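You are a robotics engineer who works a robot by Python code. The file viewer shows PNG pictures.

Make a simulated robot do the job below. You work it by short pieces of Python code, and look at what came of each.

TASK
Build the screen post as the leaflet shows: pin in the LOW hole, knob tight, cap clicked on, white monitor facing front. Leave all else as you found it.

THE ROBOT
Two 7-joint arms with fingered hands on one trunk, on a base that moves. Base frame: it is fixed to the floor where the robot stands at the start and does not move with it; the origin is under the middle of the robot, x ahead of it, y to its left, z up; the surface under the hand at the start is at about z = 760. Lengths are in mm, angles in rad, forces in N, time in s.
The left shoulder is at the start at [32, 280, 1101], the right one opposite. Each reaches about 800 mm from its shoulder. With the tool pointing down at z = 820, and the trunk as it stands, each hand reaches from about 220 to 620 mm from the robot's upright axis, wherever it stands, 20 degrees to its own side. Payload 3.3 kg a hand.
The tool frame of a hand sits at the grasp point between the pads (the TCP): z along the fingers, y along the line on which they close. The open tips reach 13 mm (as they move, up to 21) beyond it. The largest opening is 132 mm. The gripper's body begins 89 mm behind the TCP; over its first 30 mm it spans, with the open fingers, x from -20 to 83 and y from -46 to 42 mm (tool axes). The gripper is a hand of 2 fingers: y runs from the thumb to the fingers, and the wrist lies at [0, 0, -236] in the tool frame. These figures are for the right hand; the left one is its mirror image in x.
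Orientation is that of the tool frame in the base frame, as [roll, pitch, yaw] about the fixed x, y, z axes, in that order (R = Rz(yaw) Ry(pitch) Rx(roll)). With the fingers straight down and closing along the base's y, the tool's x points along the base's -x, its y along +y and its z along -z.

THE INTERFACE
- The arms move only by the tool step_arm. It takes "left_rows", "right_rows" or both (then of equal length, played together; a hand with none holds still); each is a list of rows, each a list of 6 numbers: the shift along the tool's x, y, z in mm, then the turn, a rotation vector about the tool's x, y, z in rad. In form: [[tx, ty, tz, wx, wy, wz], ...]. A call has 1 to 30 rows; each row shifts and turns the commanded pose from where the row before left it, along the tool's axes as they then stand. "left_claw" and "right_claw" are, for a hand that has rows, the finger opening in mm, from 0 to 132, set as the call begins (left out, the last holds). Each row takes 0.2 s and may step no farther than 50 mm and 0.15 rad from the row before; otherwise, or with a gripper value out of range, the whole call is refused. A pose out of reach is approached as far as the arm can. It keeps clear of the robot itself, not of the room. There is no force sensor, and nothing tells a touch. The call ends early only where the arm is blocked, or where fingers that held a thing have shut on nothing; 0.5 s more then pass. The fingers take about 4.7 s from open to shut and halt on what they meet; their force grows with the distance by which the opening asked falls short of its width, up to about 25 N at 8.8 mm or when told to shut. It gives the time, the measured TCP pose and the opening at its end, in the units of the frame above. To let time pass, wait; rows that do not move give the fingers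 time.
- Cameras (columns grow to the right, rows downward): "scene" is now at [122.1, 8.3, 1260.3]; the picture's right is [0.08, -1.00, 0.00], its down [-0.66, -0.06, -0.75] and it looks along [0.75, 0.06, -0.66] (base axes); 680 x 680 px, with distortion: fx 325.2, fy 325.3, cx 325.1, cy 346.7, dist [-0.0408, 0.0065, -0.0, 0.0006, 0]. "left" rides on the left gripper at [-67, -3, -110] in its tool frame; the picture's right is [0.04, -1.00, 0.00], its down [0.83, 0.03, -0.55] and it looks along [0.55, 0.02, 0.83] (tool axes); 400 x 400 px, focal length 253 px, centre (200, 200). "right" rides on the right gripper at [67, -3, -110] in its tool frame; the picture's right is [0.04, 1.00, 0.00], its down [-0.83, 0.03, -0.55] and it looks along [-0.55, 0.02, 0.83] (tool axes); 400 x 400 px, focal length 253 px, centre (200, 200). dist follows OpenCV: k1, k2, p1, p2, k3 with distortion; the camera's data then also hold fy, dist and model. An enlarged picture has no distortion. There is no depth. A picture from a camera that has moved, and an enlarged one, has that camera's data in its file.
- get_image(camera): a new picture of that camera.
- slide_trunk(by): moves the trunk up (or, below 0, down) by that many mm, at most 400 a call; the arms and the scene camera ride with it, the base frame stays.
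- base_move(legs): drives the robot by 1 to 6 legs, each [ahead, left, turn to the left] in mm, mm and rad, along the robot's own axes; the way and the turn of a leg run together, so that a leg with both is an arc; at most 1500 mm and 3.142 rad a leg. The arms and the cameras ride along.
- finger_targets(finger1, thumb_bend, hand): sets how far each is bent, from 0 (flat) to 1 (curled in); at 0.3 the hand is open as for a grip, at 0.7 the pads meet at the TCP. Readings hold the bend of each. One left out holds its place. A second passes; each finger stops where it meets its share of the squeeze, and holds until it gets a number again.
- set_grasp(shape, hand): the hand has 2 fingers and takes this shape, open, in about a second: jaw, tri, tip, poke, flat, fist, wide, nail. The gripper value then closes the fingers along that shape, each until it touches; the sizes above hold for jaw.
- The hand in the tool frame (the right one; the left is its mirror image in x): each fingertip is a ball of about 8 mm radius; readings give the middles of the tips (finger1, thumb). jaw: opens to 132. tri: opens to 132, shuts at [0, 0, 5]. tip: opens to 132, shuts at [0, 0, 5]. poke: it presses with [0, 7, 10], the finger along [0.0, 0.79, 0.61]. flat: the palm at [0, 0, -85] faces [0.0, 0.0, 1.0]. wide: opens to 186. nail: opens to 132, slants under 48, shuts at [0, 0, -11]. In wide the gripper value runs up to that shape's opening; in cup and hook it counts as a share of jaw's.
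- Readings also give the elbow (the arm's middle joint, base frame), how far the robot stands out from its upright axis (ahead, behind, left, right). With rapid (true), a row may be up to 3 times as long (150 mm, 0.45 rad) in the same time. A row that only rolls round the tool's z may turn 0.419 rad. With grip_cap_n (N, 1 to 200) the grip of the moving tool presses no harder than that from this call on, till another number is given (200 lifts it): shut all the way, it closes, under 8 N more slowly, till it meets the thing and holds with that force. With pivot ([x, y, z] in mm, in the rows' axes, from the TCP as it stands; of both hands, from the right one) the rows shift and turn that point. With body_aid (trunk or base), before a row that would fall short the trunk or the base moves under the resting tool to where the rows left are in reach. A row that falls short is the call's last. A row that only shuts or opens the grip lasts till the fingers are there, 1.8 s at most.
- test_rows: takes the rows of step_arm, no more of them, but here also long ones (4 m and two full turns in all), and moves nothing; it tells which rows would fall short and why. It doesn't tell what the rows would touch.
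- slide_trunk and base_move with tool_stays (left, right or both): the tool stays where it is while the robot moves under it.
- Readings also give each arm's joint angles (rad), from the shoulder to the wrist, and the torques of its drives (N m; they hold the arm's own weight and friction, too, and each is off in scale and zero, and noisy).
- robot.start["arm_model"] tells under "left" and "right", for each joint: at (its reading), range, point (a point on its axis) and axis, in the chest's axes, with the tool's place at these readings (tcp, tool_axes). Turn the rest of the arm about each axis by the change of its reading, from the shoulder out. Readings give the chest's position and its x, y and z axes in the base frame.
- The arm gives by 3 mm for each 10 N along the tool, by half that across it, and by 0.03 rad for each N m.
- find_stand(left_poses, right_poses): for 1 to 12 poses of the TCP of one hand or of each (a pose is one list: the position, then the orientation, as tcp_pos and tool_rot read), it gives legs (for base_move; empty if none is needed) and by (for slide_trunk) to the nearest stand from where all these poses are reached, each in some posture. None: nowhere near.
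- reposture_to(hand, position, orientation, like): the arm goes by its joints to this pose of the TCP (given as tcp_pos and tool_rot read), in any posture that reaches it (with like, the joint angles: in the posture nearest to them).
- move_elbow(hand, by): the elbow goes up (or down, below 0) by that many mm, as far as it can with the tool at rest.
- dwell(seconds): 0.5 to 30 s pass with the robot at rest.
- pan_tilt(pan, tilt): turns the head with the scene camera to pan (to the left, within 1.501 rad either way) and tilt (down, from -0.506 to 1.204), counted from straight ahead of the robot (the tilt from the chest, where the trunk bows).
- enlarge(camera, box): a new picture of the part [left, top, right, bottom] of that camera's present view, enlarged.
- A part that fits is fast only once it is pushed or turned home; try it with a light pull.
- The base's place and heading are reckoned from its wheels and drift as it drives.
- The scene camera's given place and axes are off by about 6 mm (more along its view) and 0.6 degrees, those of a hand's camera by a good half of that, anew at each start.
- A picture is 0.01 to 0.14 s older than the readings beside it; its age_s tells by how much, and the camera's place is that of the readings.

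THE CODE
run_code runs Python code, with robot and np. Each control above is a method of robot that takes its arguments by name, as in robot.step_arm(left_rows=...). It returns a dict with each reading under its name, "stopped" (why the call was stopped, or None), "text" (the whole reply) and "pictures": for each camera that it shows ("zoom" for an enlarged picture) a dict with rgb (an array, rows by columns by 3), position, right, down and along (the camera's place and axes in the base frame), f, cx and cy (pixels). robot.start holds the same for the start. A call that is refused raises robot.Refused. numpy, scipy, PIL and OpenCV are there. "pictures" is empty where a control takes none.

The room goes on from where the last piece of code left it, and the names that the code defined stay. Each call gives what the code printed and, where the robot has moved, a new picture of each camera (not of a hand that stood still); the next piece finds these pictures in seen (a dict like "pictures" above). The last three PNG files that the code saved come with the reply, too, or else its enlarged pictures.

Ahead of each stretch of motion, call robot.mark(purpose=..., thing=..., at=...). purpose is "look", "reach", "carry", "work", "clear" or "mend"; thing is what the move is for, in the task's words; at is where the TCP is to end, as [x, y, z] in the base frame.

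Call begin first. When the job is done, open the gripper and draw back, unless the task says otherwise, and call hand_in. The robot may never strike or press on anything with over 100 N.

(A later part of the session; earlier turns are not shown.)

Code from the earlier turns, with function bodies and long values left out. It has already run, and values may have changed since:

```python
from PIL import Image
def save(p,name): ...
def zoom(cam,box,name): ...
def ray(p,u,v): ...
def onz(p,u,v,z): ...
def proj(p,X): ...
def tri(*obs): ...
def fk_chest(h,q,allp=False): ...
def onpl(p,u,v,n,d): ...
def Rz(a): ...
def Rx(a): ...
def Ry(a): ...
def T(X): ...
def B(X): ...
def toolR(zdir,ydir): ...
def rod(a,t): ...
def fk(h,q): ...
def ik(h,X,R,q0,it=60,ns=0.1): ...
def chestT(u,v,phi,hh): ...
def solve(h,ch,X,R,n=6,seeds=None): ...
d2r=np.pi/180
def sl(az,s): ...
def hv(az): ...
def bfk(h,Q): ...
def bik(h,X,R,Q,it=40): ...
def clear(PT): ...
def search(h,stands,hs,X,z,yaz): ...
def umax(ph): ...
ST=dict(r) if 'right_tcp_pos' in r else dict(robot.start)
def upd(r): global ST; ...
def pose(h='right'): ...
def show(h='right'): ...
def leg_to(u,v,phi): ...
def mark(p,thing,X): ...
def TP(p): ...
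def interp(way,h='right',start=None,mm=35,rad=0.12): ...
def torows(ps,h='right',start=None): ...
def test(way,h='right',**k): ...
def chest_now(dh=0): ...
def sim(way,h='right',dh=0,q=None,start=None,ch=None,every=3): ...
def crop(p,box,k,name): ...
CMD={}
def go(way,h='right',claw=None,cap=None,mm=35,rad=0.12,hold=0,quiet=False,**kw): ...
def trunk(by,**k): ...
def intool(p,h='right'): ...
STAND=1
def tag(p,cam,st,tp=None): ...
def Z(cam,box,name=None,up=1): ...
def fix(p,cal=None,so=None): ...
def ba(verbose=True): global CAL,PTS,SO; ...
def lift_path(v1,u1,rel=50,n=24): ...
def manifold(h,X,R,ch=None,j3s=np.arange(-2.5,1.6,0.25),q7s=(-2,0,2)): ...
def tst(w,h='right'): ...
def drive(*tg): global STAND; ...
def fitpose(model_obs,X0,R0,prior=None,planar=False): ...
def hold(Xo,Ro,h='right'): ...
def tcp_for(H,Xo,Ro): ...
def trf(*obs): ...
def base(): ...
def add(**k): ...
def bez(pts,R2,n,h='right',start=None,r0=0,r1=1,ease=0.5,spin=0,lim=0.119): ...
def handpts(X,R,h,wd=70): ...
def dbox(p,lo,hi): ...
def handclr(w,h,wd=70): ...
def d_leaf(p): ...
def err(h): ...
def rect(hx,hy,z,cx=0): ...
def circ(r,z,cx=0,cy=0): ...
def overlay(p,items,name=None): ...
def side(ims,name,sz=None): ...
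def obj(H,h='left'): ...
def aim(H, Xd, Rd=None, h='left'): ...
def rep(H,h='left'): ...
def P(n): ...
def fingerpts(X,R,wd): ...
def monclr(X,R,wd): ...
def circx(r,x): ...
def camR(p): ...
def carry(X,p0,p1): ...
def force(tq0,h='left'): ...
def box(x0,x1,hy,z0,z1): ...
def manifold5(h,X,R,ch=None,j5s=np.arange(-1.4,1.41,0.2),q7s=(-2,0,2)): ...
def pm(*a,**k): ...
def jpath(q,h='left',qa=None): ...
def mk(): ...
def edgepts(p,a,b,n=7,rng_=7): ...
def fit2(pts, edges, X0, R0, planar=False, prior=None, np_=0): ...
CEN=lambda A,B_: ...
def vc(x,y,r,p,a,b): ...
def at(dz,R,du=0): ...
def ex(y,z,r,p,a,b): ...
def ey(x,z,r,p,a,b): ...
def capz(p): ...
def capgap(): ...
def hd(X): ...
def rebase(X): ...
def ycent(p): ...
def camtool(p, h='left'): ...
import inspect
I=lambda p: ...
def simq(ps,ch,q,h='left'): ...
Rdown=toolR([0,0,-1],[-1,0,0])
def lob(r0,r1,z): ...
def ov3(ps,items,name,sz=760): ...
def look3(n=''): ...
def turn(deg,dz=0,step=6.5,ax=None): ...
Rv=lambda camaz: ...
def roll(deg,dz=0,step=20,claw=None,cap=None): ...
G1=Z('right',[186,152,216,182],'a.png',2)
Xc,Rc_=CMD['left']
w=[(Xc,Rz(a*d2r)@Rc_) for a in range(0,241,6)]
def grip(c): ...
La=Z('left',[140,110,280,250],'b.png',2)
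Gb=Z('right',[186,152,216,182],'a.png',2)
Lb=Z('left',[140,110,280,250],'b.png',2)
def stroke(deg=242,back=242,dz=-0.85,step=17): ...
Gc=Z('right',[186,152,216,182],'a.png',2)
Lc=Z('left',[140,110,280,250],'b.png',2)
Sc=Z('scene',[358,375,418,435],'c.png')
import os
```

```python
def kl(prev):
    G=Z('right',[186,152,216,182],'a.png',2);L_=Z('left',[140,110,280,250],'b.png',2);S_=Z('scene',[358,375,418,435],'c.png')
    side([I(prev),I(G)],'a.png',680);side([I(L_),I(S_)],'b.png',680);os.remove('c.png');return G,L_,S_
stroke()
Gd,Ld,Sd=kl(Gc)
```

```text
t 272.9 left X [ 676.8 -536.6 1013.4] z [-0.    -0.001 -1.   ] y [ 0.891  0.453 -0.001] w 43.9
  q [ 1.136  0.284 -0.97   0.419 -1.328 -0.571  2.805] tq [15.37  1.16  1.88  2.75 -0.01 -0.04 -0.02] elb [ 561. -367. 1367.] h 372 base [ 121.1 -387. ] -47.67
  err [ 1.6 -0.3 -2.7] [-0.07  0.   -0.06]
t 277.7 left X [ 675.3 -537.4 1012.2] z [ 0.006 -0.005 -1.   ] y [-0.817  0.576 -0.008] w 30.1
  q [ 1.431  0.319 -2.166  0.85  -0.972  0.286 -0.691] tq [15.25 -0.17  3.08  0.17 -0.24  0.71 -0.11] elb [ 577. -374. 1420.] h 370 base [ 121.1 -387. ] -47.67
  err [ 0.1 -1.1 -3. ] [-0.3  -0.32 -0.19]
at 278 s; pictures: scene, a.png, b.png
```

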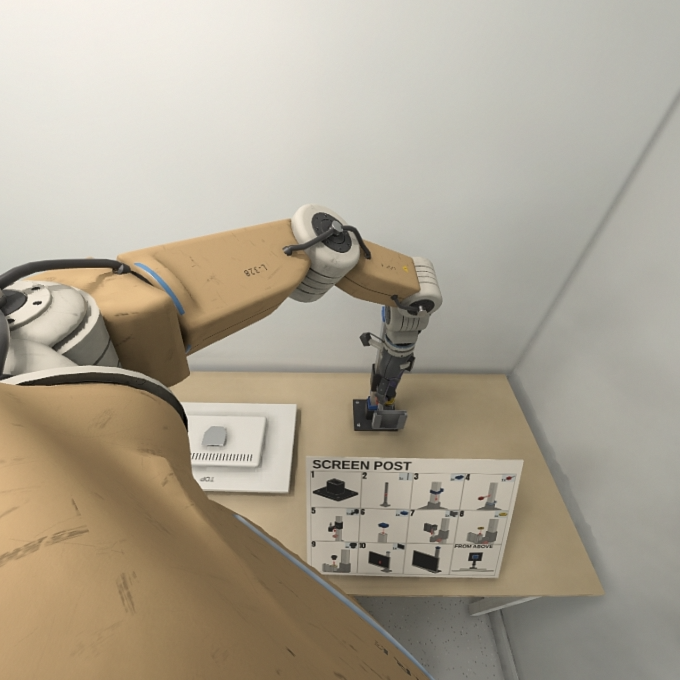

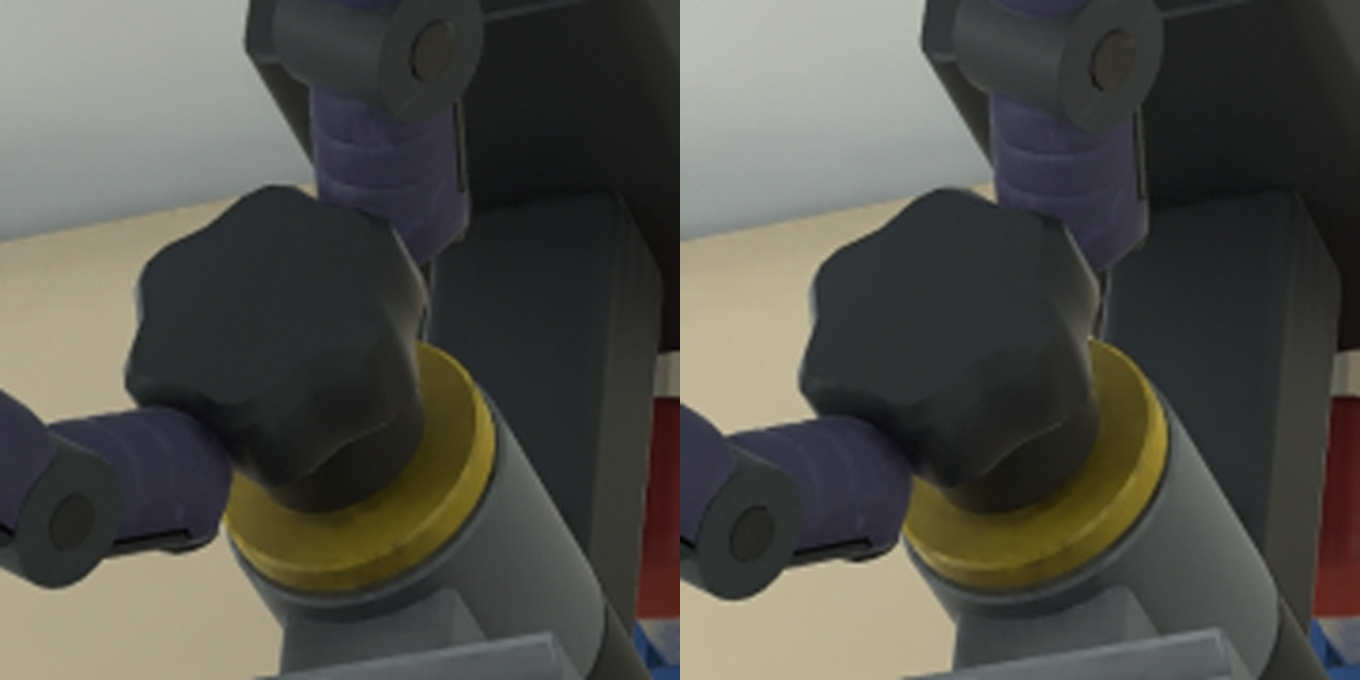

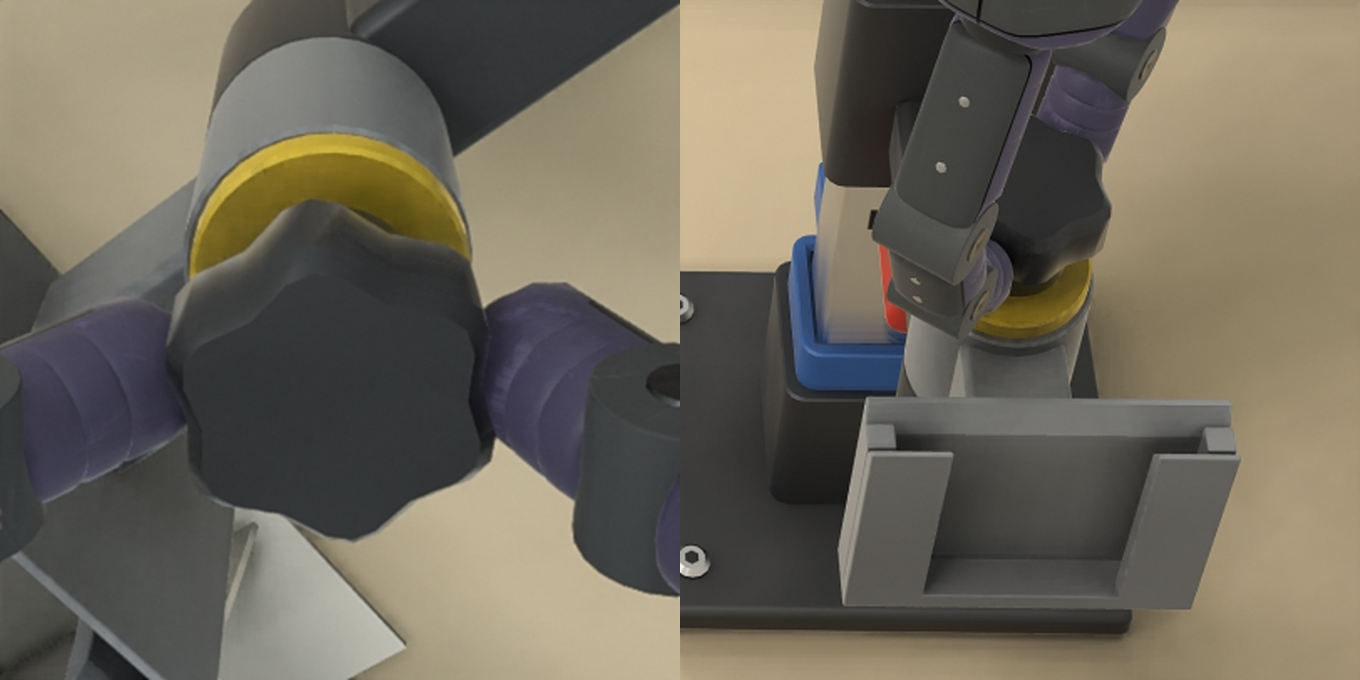

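```python
def tq7(): return ST['left_joint torques'][6]
def camaz(): R=CMD['left'][1];return np.degrees(np.arctan2(-R[1,0],-R[0,0]))%360
grip(44);roll(242,0.5,22);grip(0)
for d in (92,75,75):
    r=roll(-d,-0.25,16);print(camaz(),tq7())
    if r['stopped'] or tq7()<-0.3:break
Ge,Le,Se=kl(Gd)
```

```text
t 282.9 left X [ 675.1 -538.2 1013.2] z [ 0.003 -0.004 -1.   ] y [0.889 0.458 0.001] w 45.6
  q [ 1.129  0.291 -0.976  0.45  -1.332 -0.571  2.831] tq [15.42  1.44  2.22  2.59 -0.01 -0.06 -0.06] elb [ 566. -367. 1362.] h 371 base [ 121.1 -387. ] -47.67
  err [-0.1 -1.9 -2.5] [-0.24 -0.16  0.23]
t 286.2 left X [ 675.5 -537.2 1013. ] z [ 0.002  0.004 -1.   ] y [ 0.421 -0.907 -0.003] w 30.2
  q [ 1.203  0.278 -1.3    0.45  -1.311 -0.295  1.351] tq [16.92 -0.12  2.79  1.77 -0.04  0.16 -0.11] elb [ 560. -376. 1378.] h 371 base [ 121.1 -386.9] -47.67
  err [ 0.3 -0.9 -2.5] [ 0.21 -0.09 -0.08]
204.99999999999997 -0.11
t 287.6 left X [ 675.8 -537.3 1011.4] z [ 0.002 -0.001 -1.   ] y [-0.769 -0.639 -0.001] w 30.2
  q [ 1.265  0.302 -1.616  0.578 -1.246 -0.049  0.227] tq [15.4  -1.8   3.45  0.99  0.17  0.75 -0.05] elb [ 572. -374. 1384.] h 371 base [ 121.1 -386.9] -47.67
  err [ 0.6 -1.  -3.8] [-0.07 -0.1  -0.31]
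129.99999999999997 -0.05
t 288.9 left X [ 677.7 -538.3 1012.1] z [ 0.007 -0.003 -1.   ] y [-0.82   0.572 -0.008] w 29.8
  q [ 1.361  0.311 -1.972  0.731 -1.098  0.192 -0.838] tq [15.43 -0.56  2.52  0.46 -0.25  0.58 -0.16] elb [ 573. -375. 1400.] h 370 base [ 121.1 -387. ] -47.67
  err [ 2.5 -2.  -2.9] [-0.16 -0.42  0.09]
54.99999999999998 -0.16
at 289 s; pictures: scene, a.png, b.png
```

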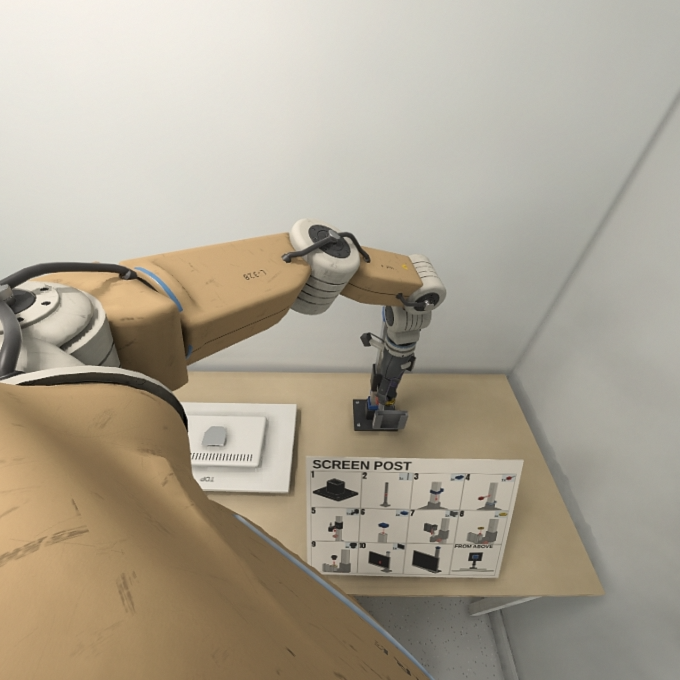

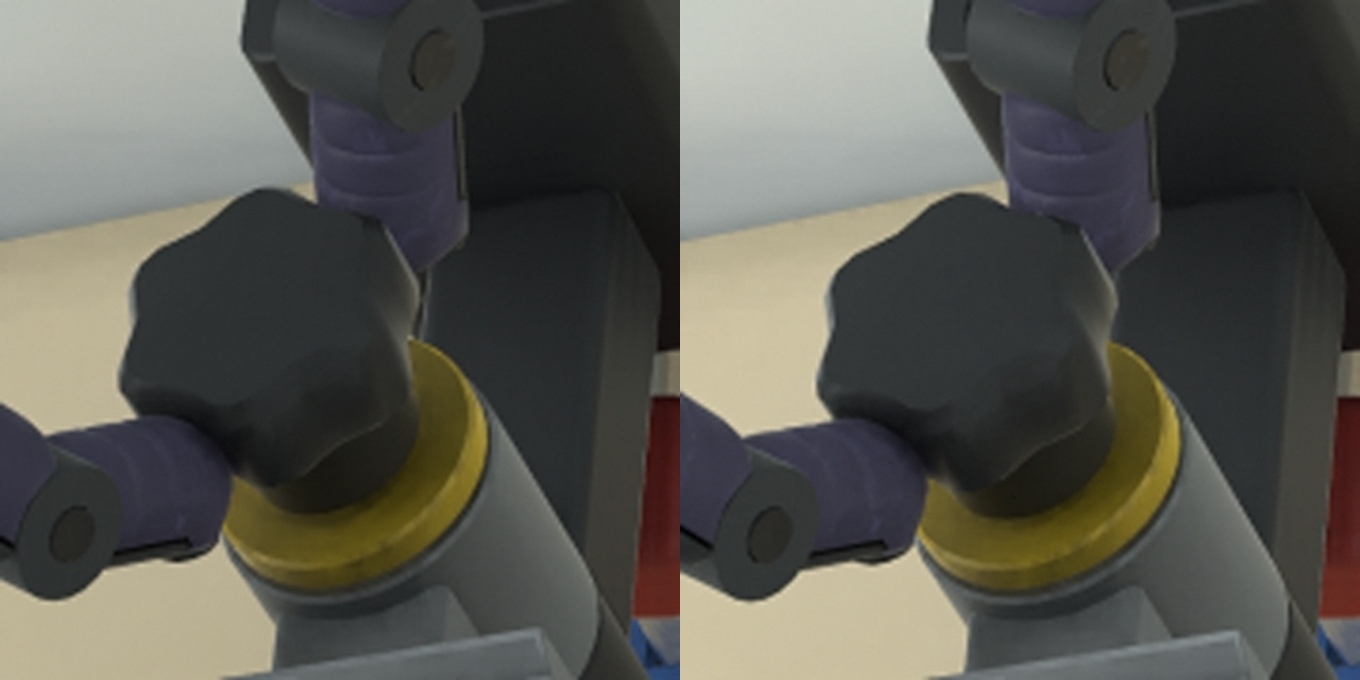

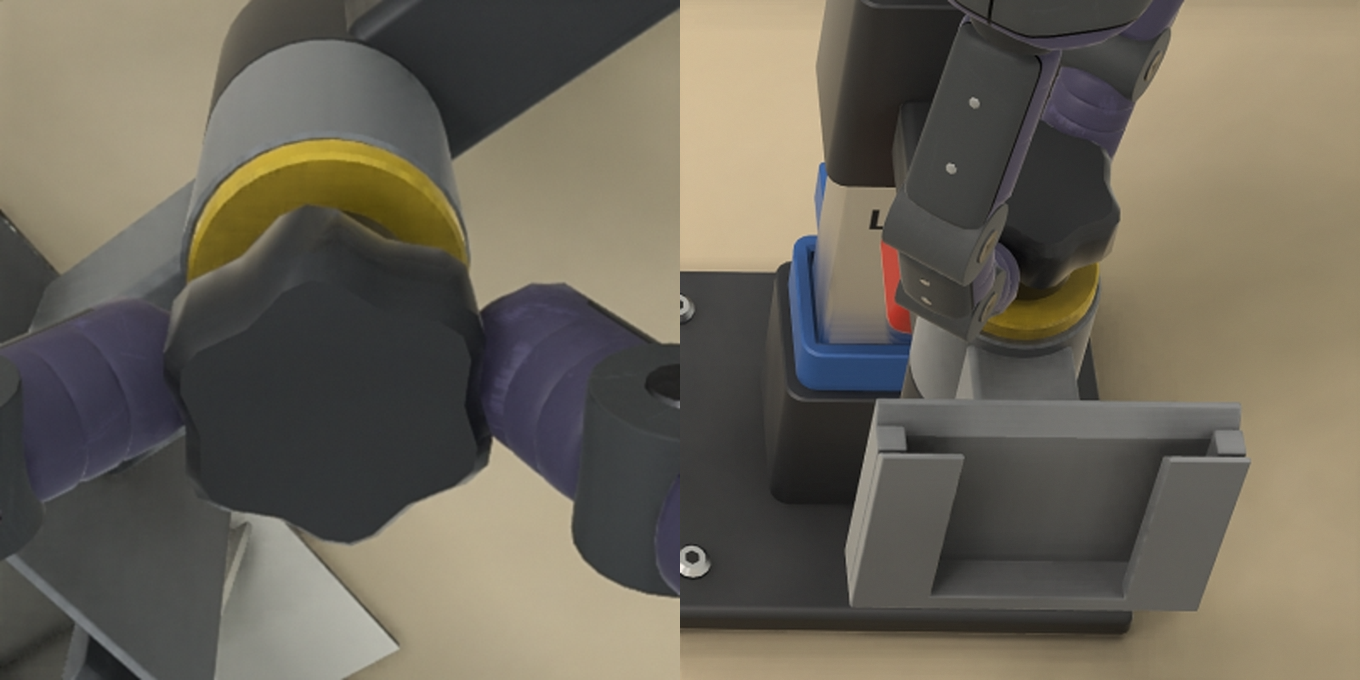

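```python
grip(44);roll(242,0.3,22);grip(0)
for d in (62,60,60,60):
    r=roll(-d,-0.2,15.5);print(camaz(),tq7())
    if r['stopped'] or tq7()<-0.28:break
Gf,Lf,Sf=kl(Ge)
```

```text
t 292.8 left X [ 675.1 -535.7 1012. ] z [ 0.001  0.001 -1.   ] y [0.889 0.458 0.002] w 43.6
  q [ 1.112  0.286 -0.883  0.435 -1.328 -0.654  2.787] tq [14.95  1.16  2.23  3.08 -0.11 -0.14 -0.06] elb [ 562. -367. 1361.] h 370 base [ 121.1 -386.9] -47.67
  err [-0.1  0.6 -3.2] [ 0.04 -0.08  0.28]
t 295.3 left X [ 676.6 -537.  1010.7] z [ 0.004  0.001 -1.   ] y [ 0.82  -0.573  0.003] w 29.0
  q [ 1.157  0.281 -1.091  0.426 -1.318 -0.475  1.777] tq [16.59 -0.3   2.12  2.3   0.47  0.23 -0.2 ] elb [ 562. -372. 1368.] h 370 base [ 121.1 -386.9] -47.67
  err [ 1.4 -0.7 -4.3] [ 0.06 -0.22  0.06]
235.0 -0.2
t 296.6 left X [ 676.5 -537.2 1009.9] z [ 0.003  0.002 -1.   ] y [-0.083 -0.997 -0.003] w 28.8
  q [ 1.204  0.276 -1.316  0.443 -1.302 -0.283  0.831] tq [16.2  -1.42  2.45  1.96  0.07  0.67 -0.09] elb [ 562. -377. 1374.] h 370 base [ 121.1 -387. ] -47.67
  err [ 1.3 -0.9 -4.9] [ 0.13 -0.18  0.24]
175.0 -0.09
t 297.8 left X [ 676.6 -536.8 1009.8] z [ 0.006 -0.    -1.   ] y [-0.902 -0.431 -0.006] w 28.2
  q [ 1.286  0.309 -1.709  0.623 -1.213  0.012  0.042] tq [14.3  -1.61  2.96  2.34 -0.46  0.94 -0.54] elb [ 570. -375. 1389.] h 371 base [ 121.1 -387. ] -47.67
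  err [ 1.4 -0.5 -4.8] [-0.02 -0.36  0.54]
115.00000000000003 -0.54
at 298 s; pictures: scene, left, a.png, b.png
```

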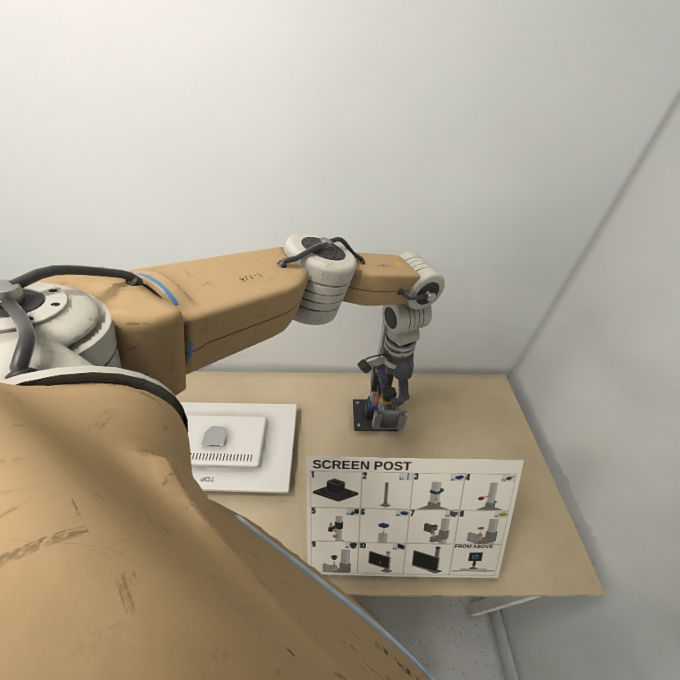

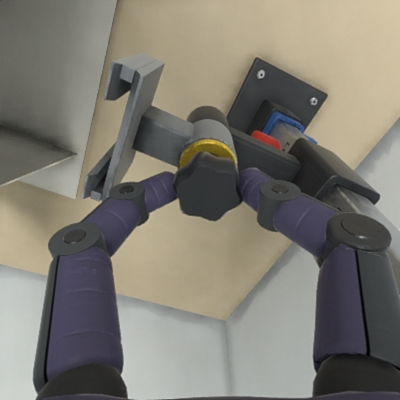

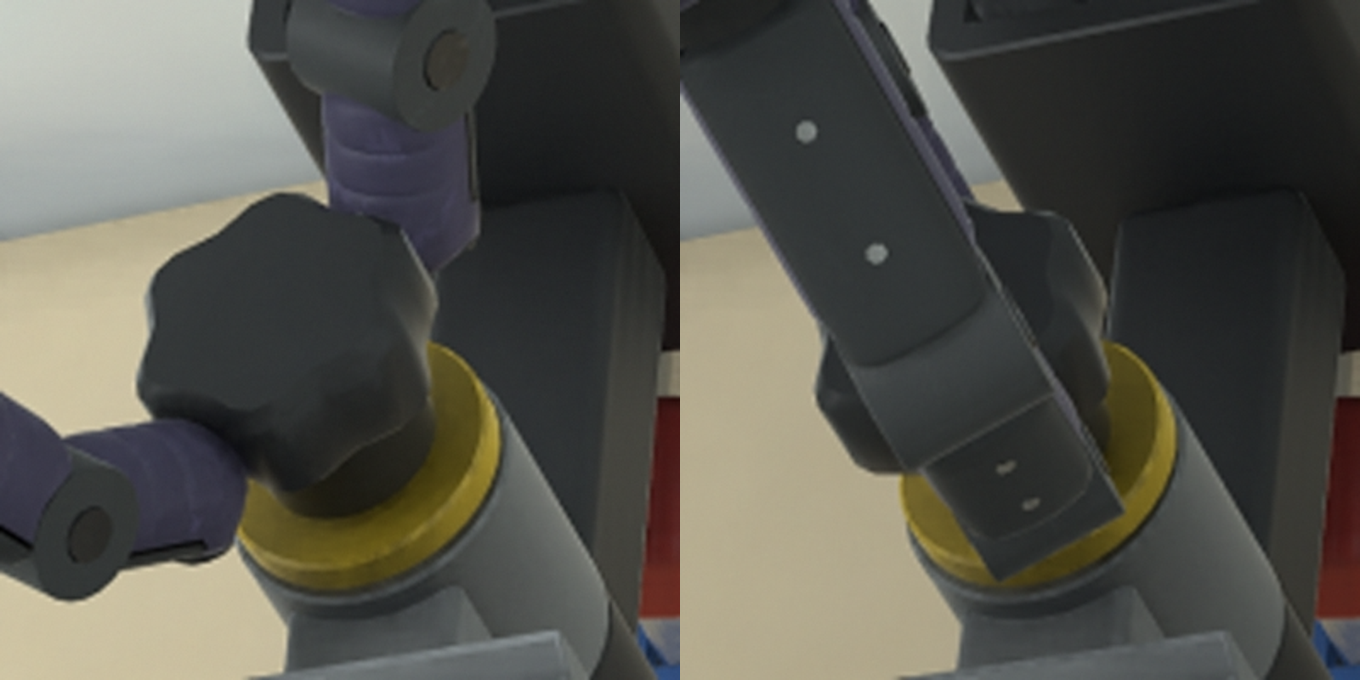

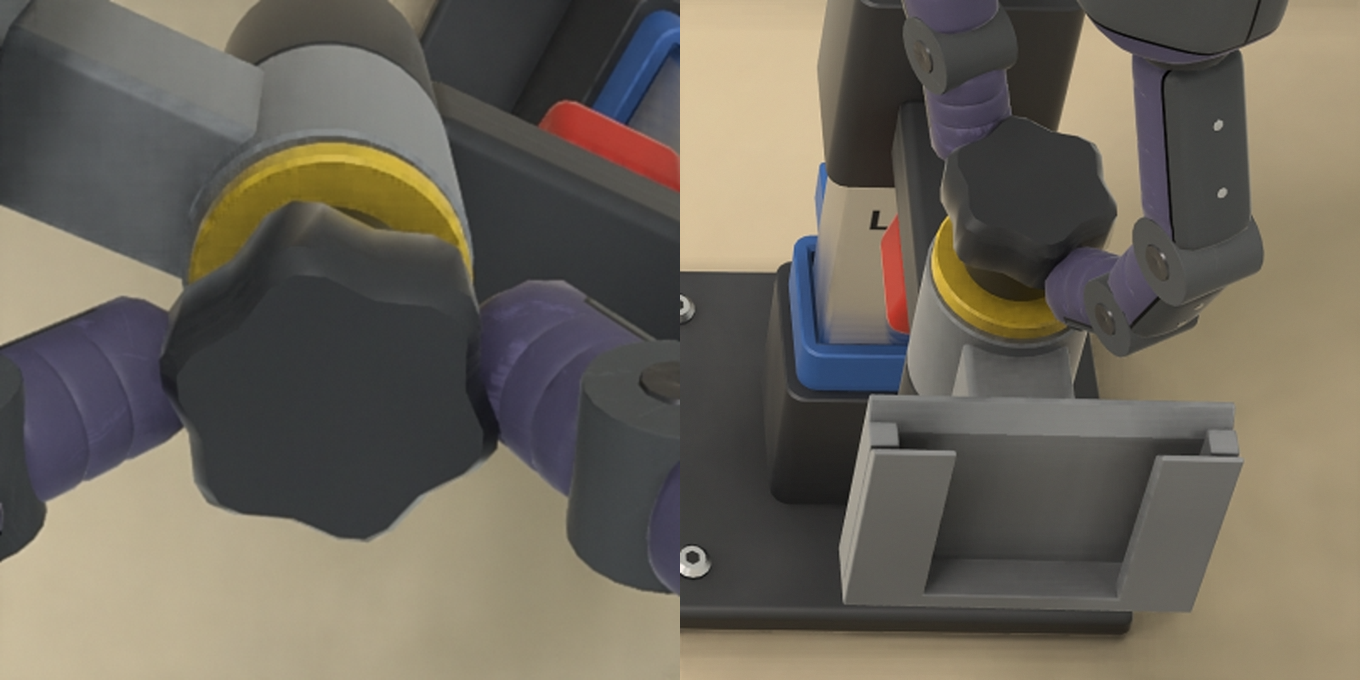

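```python
r=roll(-18,0.5,6);print(camaz(),tq7())
Gg,Lg,Sg=kl(Gf)
side([I(Sf),I(Sg)],'a.png')
```

```text
t 298.9 left X [ 675.5 -536.  1011.2] z [ 0.002  0.    -1.   ] y [-0.991 -0.132 -0.002] w 27.9
  q [ 1.307  0.309 -1.796  0.649 -1.183  0.08  -0.223] tq [16.76 -2.29  3.96  1.69  1.06  0.82 -0.51] elb [ 571. -374. 1393.] h 371 base [ 121.1 -386.9] -47.67
  err [ 0.3  0.3 -3.9] [ 0.01 -0.09  0.61]
97.00000000000003 -0.51
at 299 s; pictures: scene, left, b.png, a.png
```

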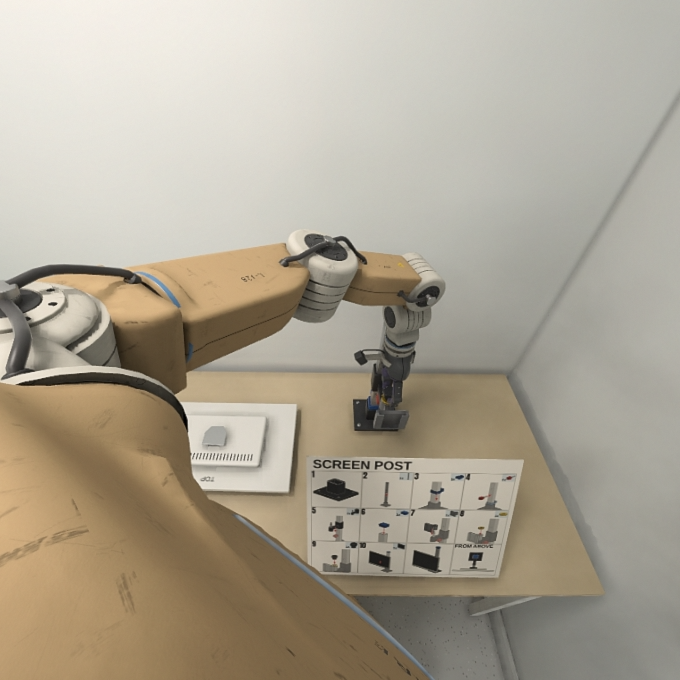

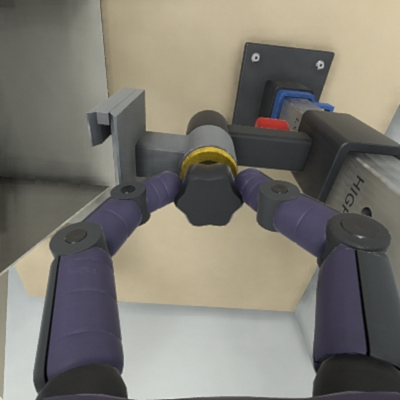

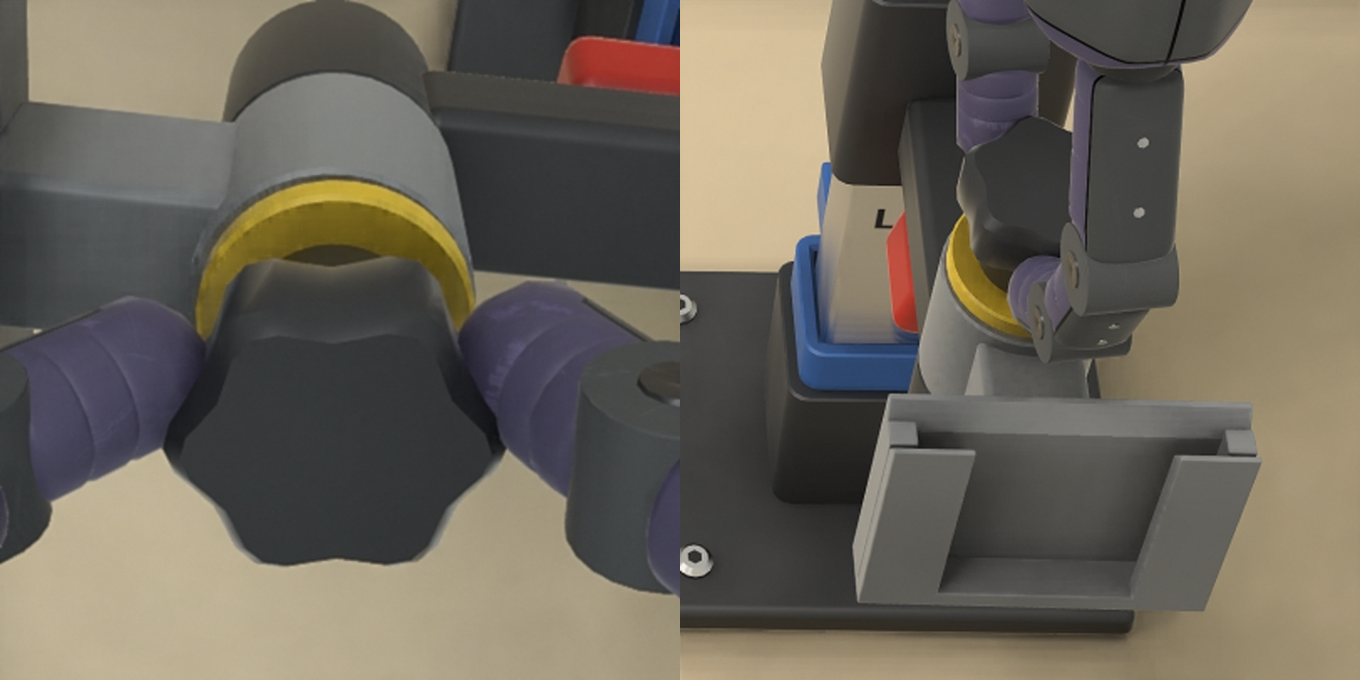

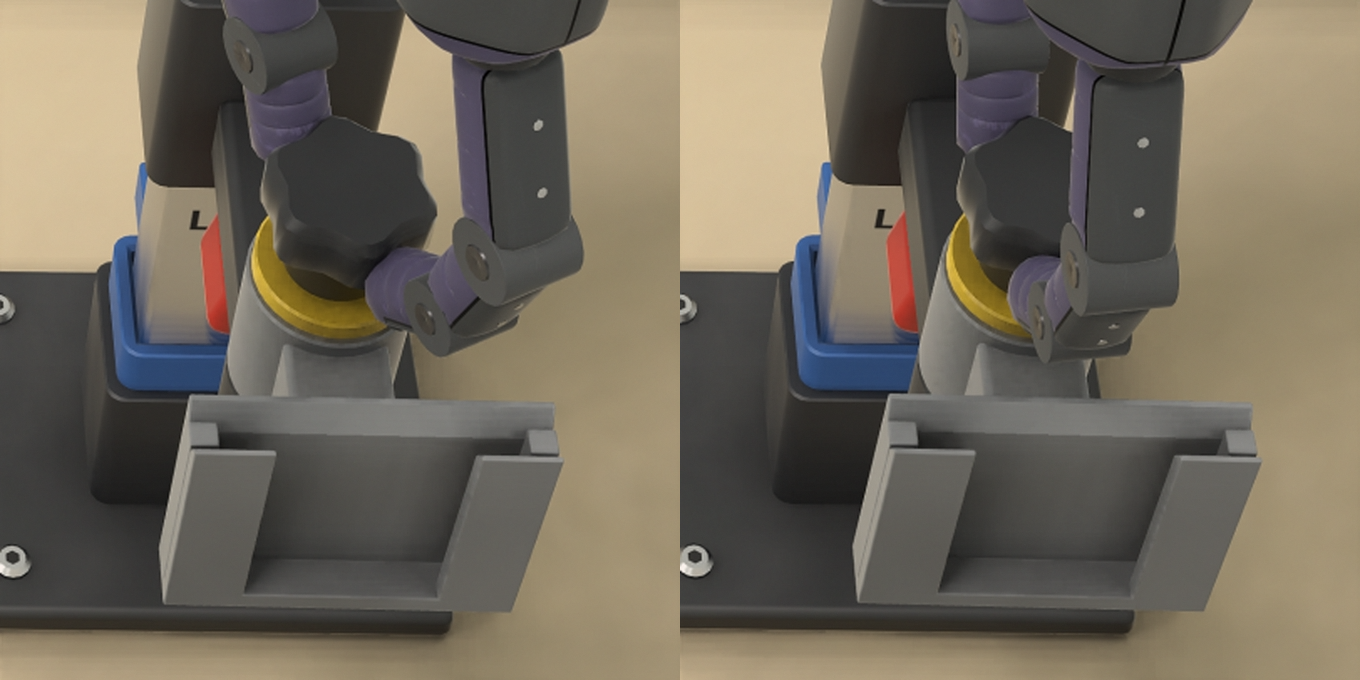

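```python
s=800/680
def lobaz(p,pts,z=1015.5):
    L=np.array([onz(fix(p),u*s,v*s,z) for u,v in pts]);c=L.mean(0);a=np.arctan2(L[:,1]-c[1],L[:,0]-c[0])
    return c.round(1),round(np.degrees(np.angle(np.exp(6j*a).sum())/6)%60,1),np.linalg.norm(L-c,axis=1).round(1)
print(lobaz(Le,[(320,281),(456,335),(468,470),(342,541),(205,494),(186,358)]))
print(lobaz(Lf,[(293,275),(441,308),(478,445),(362,539),(218,504),(177,379)]))
print(lobaz(Lg,[(252,341),(412,339),(487,449),(409,560),(267,561),(185,455)]))
def enh(p): 
    a=np.asarray(p['rgb']).astype(float);return Image.fromarray(np.clip((a-25)*3.2,0,255).astype(np.uint8))
side([enh(Lf),enh(Lg)],'a.png')
```

```text
(array([ 675.6, -538.6, 1015.5]), np.float64(58.6), array([15.5, 15.6, 16.1, 16. , 16.2, 16. ]))
(array([ 676.9, -537.8, 1015.5]), np.float64(8.3), array([15.9, 16. , 16.1, 16.7, 16.2, 15.7]))
(array([ 675.2, -539.3, 1015.5]), np.float64(7.1), array([15.6, 15.2, 15.4, 16. , 15.5, 15.4]))
at 299 s; pictures: a.png
```

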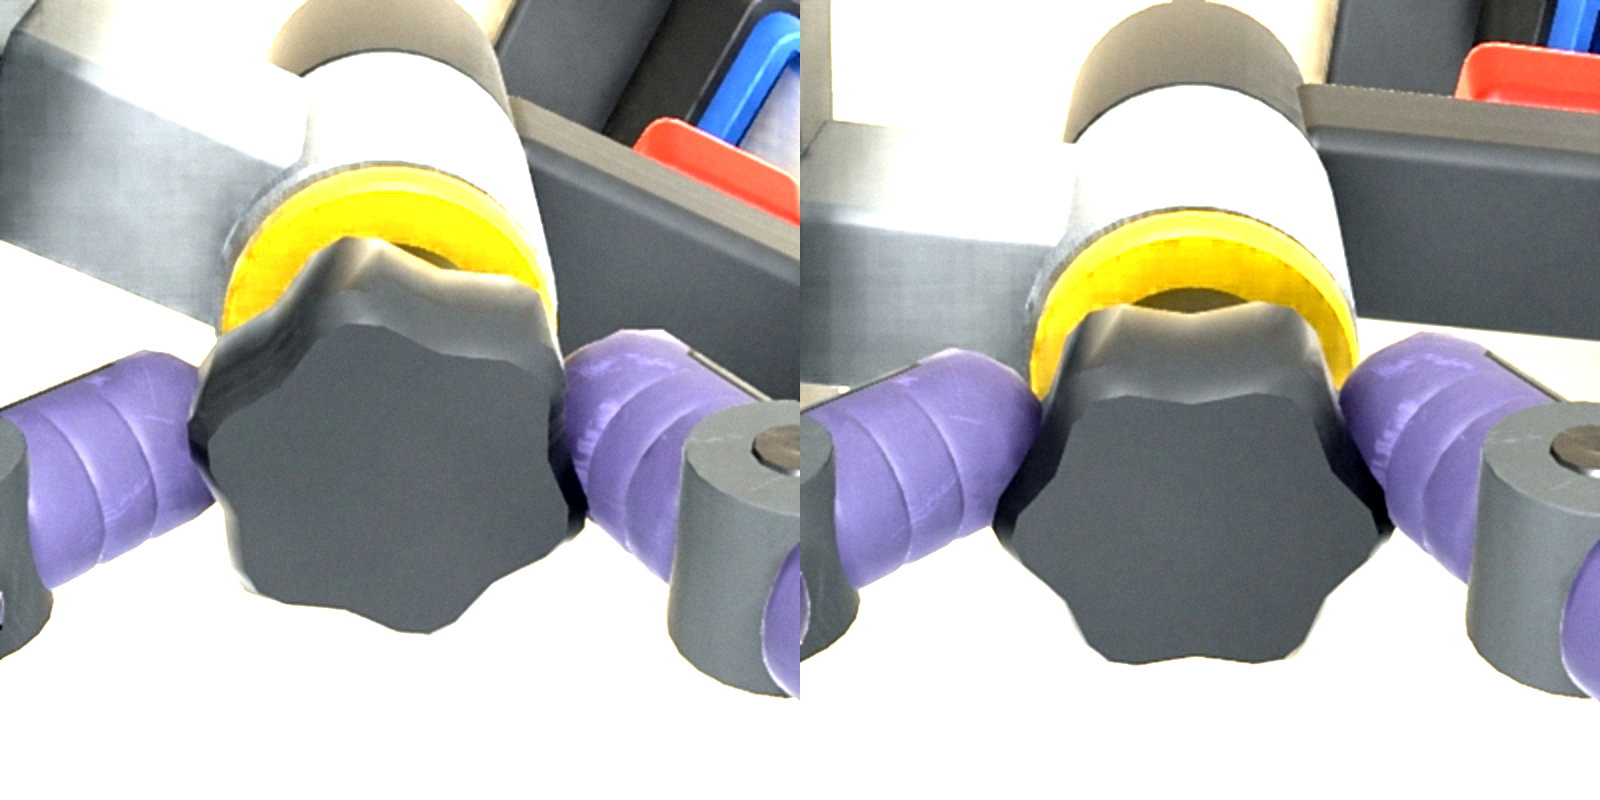

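```python
grip(44);roll(31,3,16);grip(0);show('left')
Lh=Z('left',[140,110,280,250],'b.png',2);log=[]
for d in (9,4,4):
    r=roll(-d,0,4.5);log.append((camaz(),tq7(),Z('left',[140,110,280,250],'b.png',2)));print(camaz(),tq7())
    if tq7()<-0.75 or r['stopped']: break
side([enh(Lh)]+[enh(l[2]) for l in log],'b.png',480)
```

```text
t 300.9 left X [ 675.2 -538.9 1011.8] z [ 0.001  0.002 -1.   ] y [-0.789 -0.615 -0.003] w 44.7
  q [ 1.276  0.291 -1.642  0.56  -1.246 -0.021  0.199] tq [16.1   0.14  1.9  -0.2  -0.03  0.04 -0.03] elb [ 564. -377. 1388.] h 370 base [ 121.1 -386.9] -47.67
  err [ 0.  -2.6 -6.3] [ 0.14 -0.08 -0.08]
t 302.3 left X [ 677.2 -537.3 1012.9] z [-0.     0.001 -1.   ] y [-0.786 -0.618 -0.001] w 29.6
  q [ 1.274  0.295 -1.641  0.565 -1.246 -0.024  0.202] tq [15.71  0.36  2.88  0.96 -0.47  0.21 -0.08] elb [ 566. -379. 1387.] h 370 base [ 121.1 -387. ] -47.67
t 303.2 left X [ 674.8 -536.1 1013.9] z [-0.001  0.001 -1.   ] y [-0.871 -0.491  0.001] w 29.7
  q [ 1.283  0.311 -1.67   0.611 -1.234 -0.007  0.086] tq [17.06 -0.93  3.12  0.99 -0.06  0.58 -0.34] elb [ 568. -374. 1388.] h 370 base [ 121.1 -386.9] -47.67
  err [-0.4  0.2 -4.2] [0.03 0.06 0.38]
119.00000000000003 -0.34
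t 303.7 left X [ 675.2 -535.7 1014.1] z [-0.002  0.    -1.   ] y [-0.899 -0.438  0.002] w 29.1
  q [ 1.288  0.304 -1.691  0.604 -1.232  0.012  0.03 ] tq [17.22 -2.25  3.3   0.97  0.3   0.66 -0.53] elb [ 569. -374. 1388.] h 371 base [ 121.1 -386.9] -47.67
  err [ 0.   0.6 -4. ] [0.01 0.11 1.  ]
115.00000000000003 -0.53
t 304.3 left X [ 674.9 -536.8 1013.3] z [-0.004 -0.004 -1.   ] y [-0.926 -0.376  0.006] w 29.1
  q [ 1.292  0.314 -1.702  0.628 -1.223  0.019 -0.021] tq [16.83 -0.91  3.66  1.74  0.33  0.47 -0.53] elb [ 570. -374. 1387.] h 371 base [ 121.1 -386.9] -47.67
  err [-0.3 -0.5 -4.8] [-0.22  0.26  1.1 ]
111.00000000000001 -0.53
at 304 s; pictures: scene, left, b.png
```

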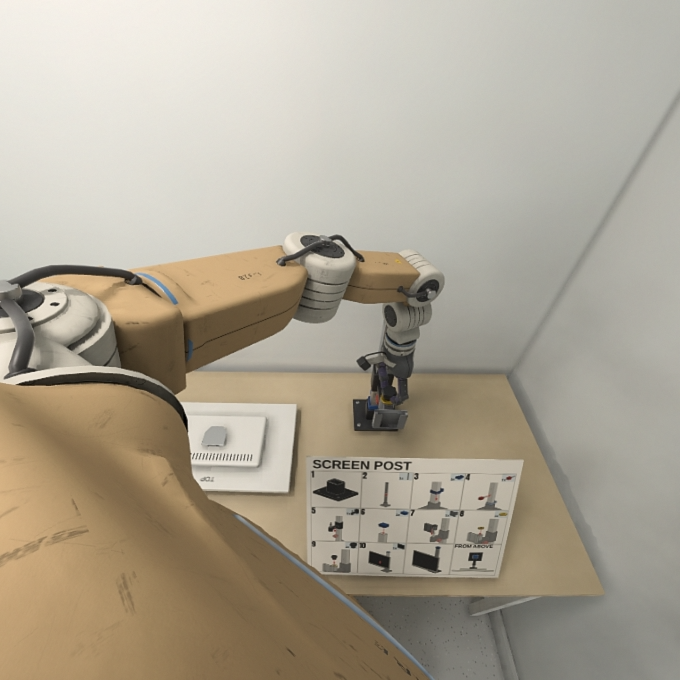

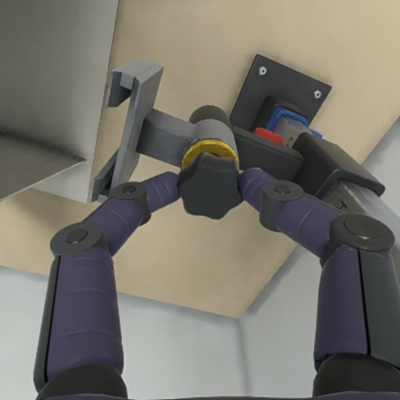

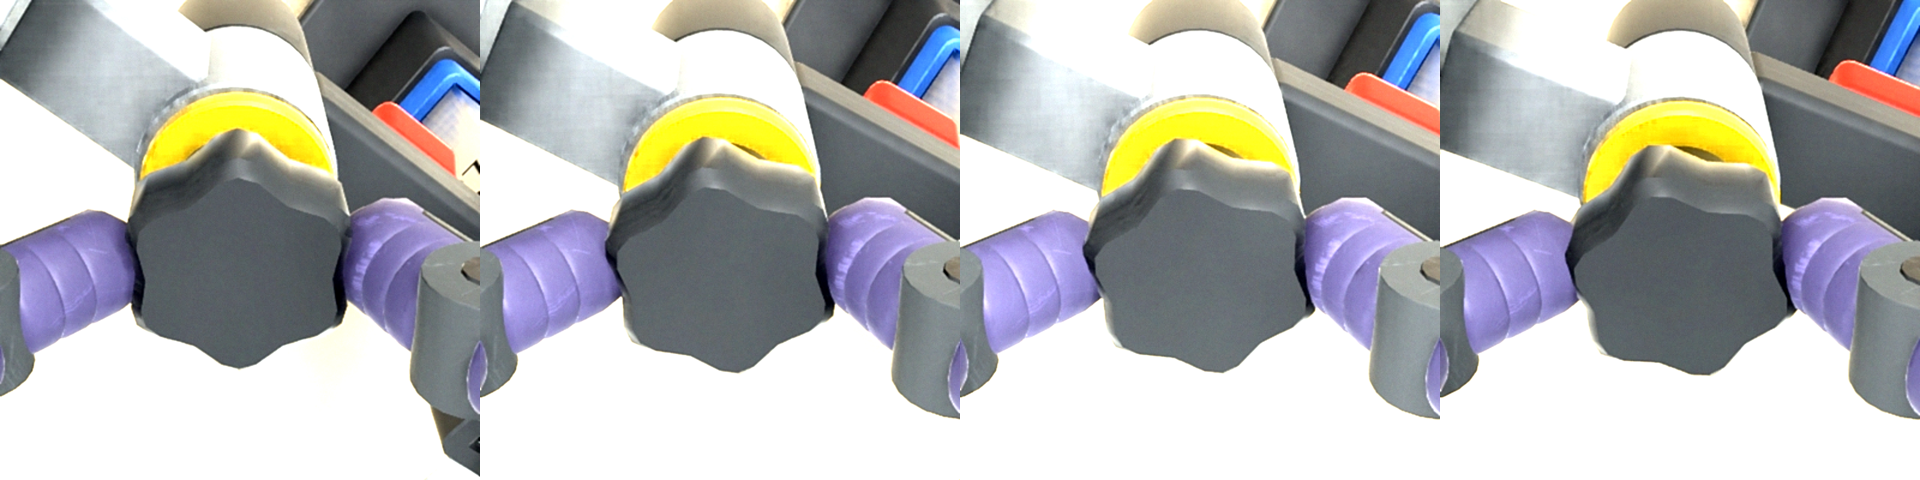

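```python
pl=camtool(TP(seen['left']))
def fp(u,v,x): return onpl(pl,u,v,[1,0,0],x).round(1)
print('w30 finger: distal joint',fp(126,190,-9.5),fp(109,194,-9.5),fp(143,186,-9.5),'knuckle',fp(73,237,-10.5),fp(48,247,-10.5),fp(103,231,-10.5))
print('w30 thumb: ',fp(283,190,-9.5),fp(265,187,-9.5),fp(302,193,-9.5),'knuckle',fp(359,228,-10.5),fp(330,224,-10.5),fp(391,238,-10.5))
print('w51 finger: ',fp(105,192,-9.5),fp(55,243,-10.5),' thumb',fp(306,190,-9.5),fp(392,233,-10.5))
print({k:v for k,v in ST.items() if k.startswith('left') and 'tip' in k})
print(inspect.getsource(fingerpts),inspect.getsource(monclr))
```

```text
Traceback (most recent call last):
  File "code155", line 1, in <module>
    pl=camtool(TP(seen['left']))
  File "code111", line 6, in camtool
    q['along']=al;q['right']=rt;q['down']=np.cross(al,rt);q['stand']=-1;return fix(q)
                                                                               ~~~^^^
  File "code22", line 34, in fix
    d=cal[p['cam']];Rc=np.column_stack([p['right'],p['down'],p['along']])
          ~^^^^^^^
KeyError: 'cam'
at 304 s; pictures: none, as the robot has not moved
```

```python
pl=camtool(tag(TP(seen['left']),'left',STAND))
def fp(u,v,x): return onpl(pl,u,v,[1,0,0],x).round(1)
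print('w30 finger: distal joint',fp(126,190,-9.5),fp(109,194,-9.5),fp(143,186,-9.5),'knuckle',fp(73,237,-10.5),fp(48,247,-10.5),fp(103,231,-10.5))
print('w30 thumb: ',fp(283,190,-9.5),fp(265,187,-9.5),fp(302,193,-9.5),'knuckle',fp(359,228,-10.5),fp(330,224,-10.5),fp(391,238,-10.5))
print('w51 finger: ',fp(105,192,-9.5),fp(55,243,-10.5),' thumb',fp(306,190,-9.5),fp(392,233,-10.5))
print({k:v for k,v in ST.items() if k.startswith('left') and 'tip' in k})
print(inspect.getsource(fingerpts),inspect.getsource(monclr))
```

```text
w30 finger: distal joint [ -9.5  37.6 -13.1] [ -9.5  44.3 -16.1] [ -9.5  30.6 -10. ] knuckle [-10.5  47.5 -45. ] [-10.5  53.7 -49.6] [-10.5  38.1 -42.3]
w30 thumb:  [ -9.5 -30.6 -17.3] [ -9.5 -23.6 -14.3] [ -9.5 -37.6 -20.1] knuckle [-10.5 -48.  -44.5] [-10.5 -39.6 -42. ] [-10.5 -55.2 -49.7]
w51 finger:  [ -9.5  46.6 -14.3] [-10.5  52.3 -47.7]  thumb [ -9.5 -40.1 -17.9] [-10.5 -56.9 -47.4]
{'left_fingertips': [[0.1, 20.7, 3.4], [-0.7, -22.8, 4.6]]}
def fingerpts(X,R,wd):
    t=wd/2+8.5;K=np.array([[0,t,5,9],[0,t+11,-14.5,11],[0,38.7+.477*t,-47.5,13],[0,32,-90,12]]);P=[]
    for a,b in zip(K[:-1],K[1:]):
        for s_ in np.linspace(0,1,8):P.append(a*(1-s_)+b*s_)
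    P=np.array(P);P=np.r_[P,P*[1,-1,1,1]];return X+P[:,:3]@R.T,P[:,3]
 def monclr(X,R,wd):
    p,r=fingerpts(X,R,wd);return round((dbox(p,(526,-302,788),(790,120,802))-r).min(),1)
at 304 s; pictures: none, as the robot has not moved
```

```python
VM=-89.2
def prt(X,R,dh):
    for q,p in manifold('left',np.array(X,float),R,ch=chest_now(dh),j3s=np.arange(-2.5,0.6,0.25),q7s=(-2,0,2)): print('  ',q.round(2),p[3].round(),p[5].round(),int(clear(p[None])[0]))
Rp=Ry(-63*d2r)@Rdown;Xp=np.array([554,VM,795])-5*Rp[:,2];print(Rp)
for dh in (0,-50,-100):
    print('pick',dh);prt(Xp,Rp,dh)
```

```text
[[ 0.    -0.454  0.891]
 [-1.     0.     0.   ]
 [ 0.    -0.891 -0.454]]
pick 0
pick -50
   [ 0.14  0.3  -2.5   0.71 -0.66 -1.48  0.86] [ 403. -180. 1139.] [339. -89. 905.] 11
   [ 0.06  0.44 -2.5   0.76  0.55 -1.51 -0.22] [ 416. -138. 1150.] [339. -89. 904.] 11
   [ 0.16  0.4  -2.5   0.85 -0.16 -1.56  0.4 ] [ 428. -164. 1148.] [339. -89. 905.] 11
   [-0.12  0.4  -2.25  0.5   0.92 -1.29 -0.62] [ 374. -114. 1150.] [339. -89. 904.] 11
   [-0.23  0.33 -2.    0.3   1.01 -1.07 -0.77] [ 340. -113. 1148.] [339. -89. 904.] 11
   [-0.44  0.06  0.    0.57  0.86  0.54 -2.07] [ 287. -131. 1147.] [339. -89. 905.] 11
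   [-0.5   0.    0.25  0.75  0.59  0.61 -2.35] [ 268. -124. 1154.] [339. -89. 905.] 11
   [-0.51 -0.07  0.5   0.83  0.29  0.66 -2.63] [ 254. -129. 1156.] [339. -89. 905.] 11
pick -100
   [ 0.31  0.55 -2.5   1.26 -0.32 -1.78  0.52] [ 479. -164. 1120.] [339. -89. 905.] 11
   [ 0.2   0.48 -2.25  1.06 -1.08 -1.78  1.13] [ 449. -164. 1106.] [339. -89. 905.] 11
   [ 0.16  0.4  -2.25  0.9  -1.36 -1.73  1.41] [ 425. -172. 1096.] [339. -89. 905.] 11
   [-0.45  0.46 -1.25  0.83  1.46 -0.51 -1.6 ] [ 344.  -63. 1122.] [339. -89. 905.] 11
   [-0.52  0.42 -1.    0.88  1.39 -0.32 -1.7 ] [ 328.  -58. 1126.] [339. -89. 905.] 11
   [-0.59  0.37 -0.75  0.95  1.29 -0.14 -1.81] [ 310.  -54. 1130.] [339. -89. 905.] 11
   [-0.66  0.29 -0.5   1.02  1.16  0.03 -1.94] [ 289.  -54. 1133.] [339. -89. 905.] 11
   [-0.71  0.2  -0.25  1.1   0.99  0.18 -2.1 ] [ 265.  -58. 1137.] [339. -89. 905.] 11
   [-0.74  0.08  0.    1.17  0.77  0.31 -2.28] [ 240.  -69. 1139.] [339. -89. 905.] 11
   [-0.74 -0.04  0.25  1.23  0.51  0.4  -2.48] [ 218.  -87. 1139.] [339. -89. 905.] 11
   [-0.71 -0.15  0.5   1.26  0.23  0.44 -2.69] [ 203. -110. 1136.] [339. -89. 905.] 11
at 304 s; pictures: none, as the robot has not moved
```

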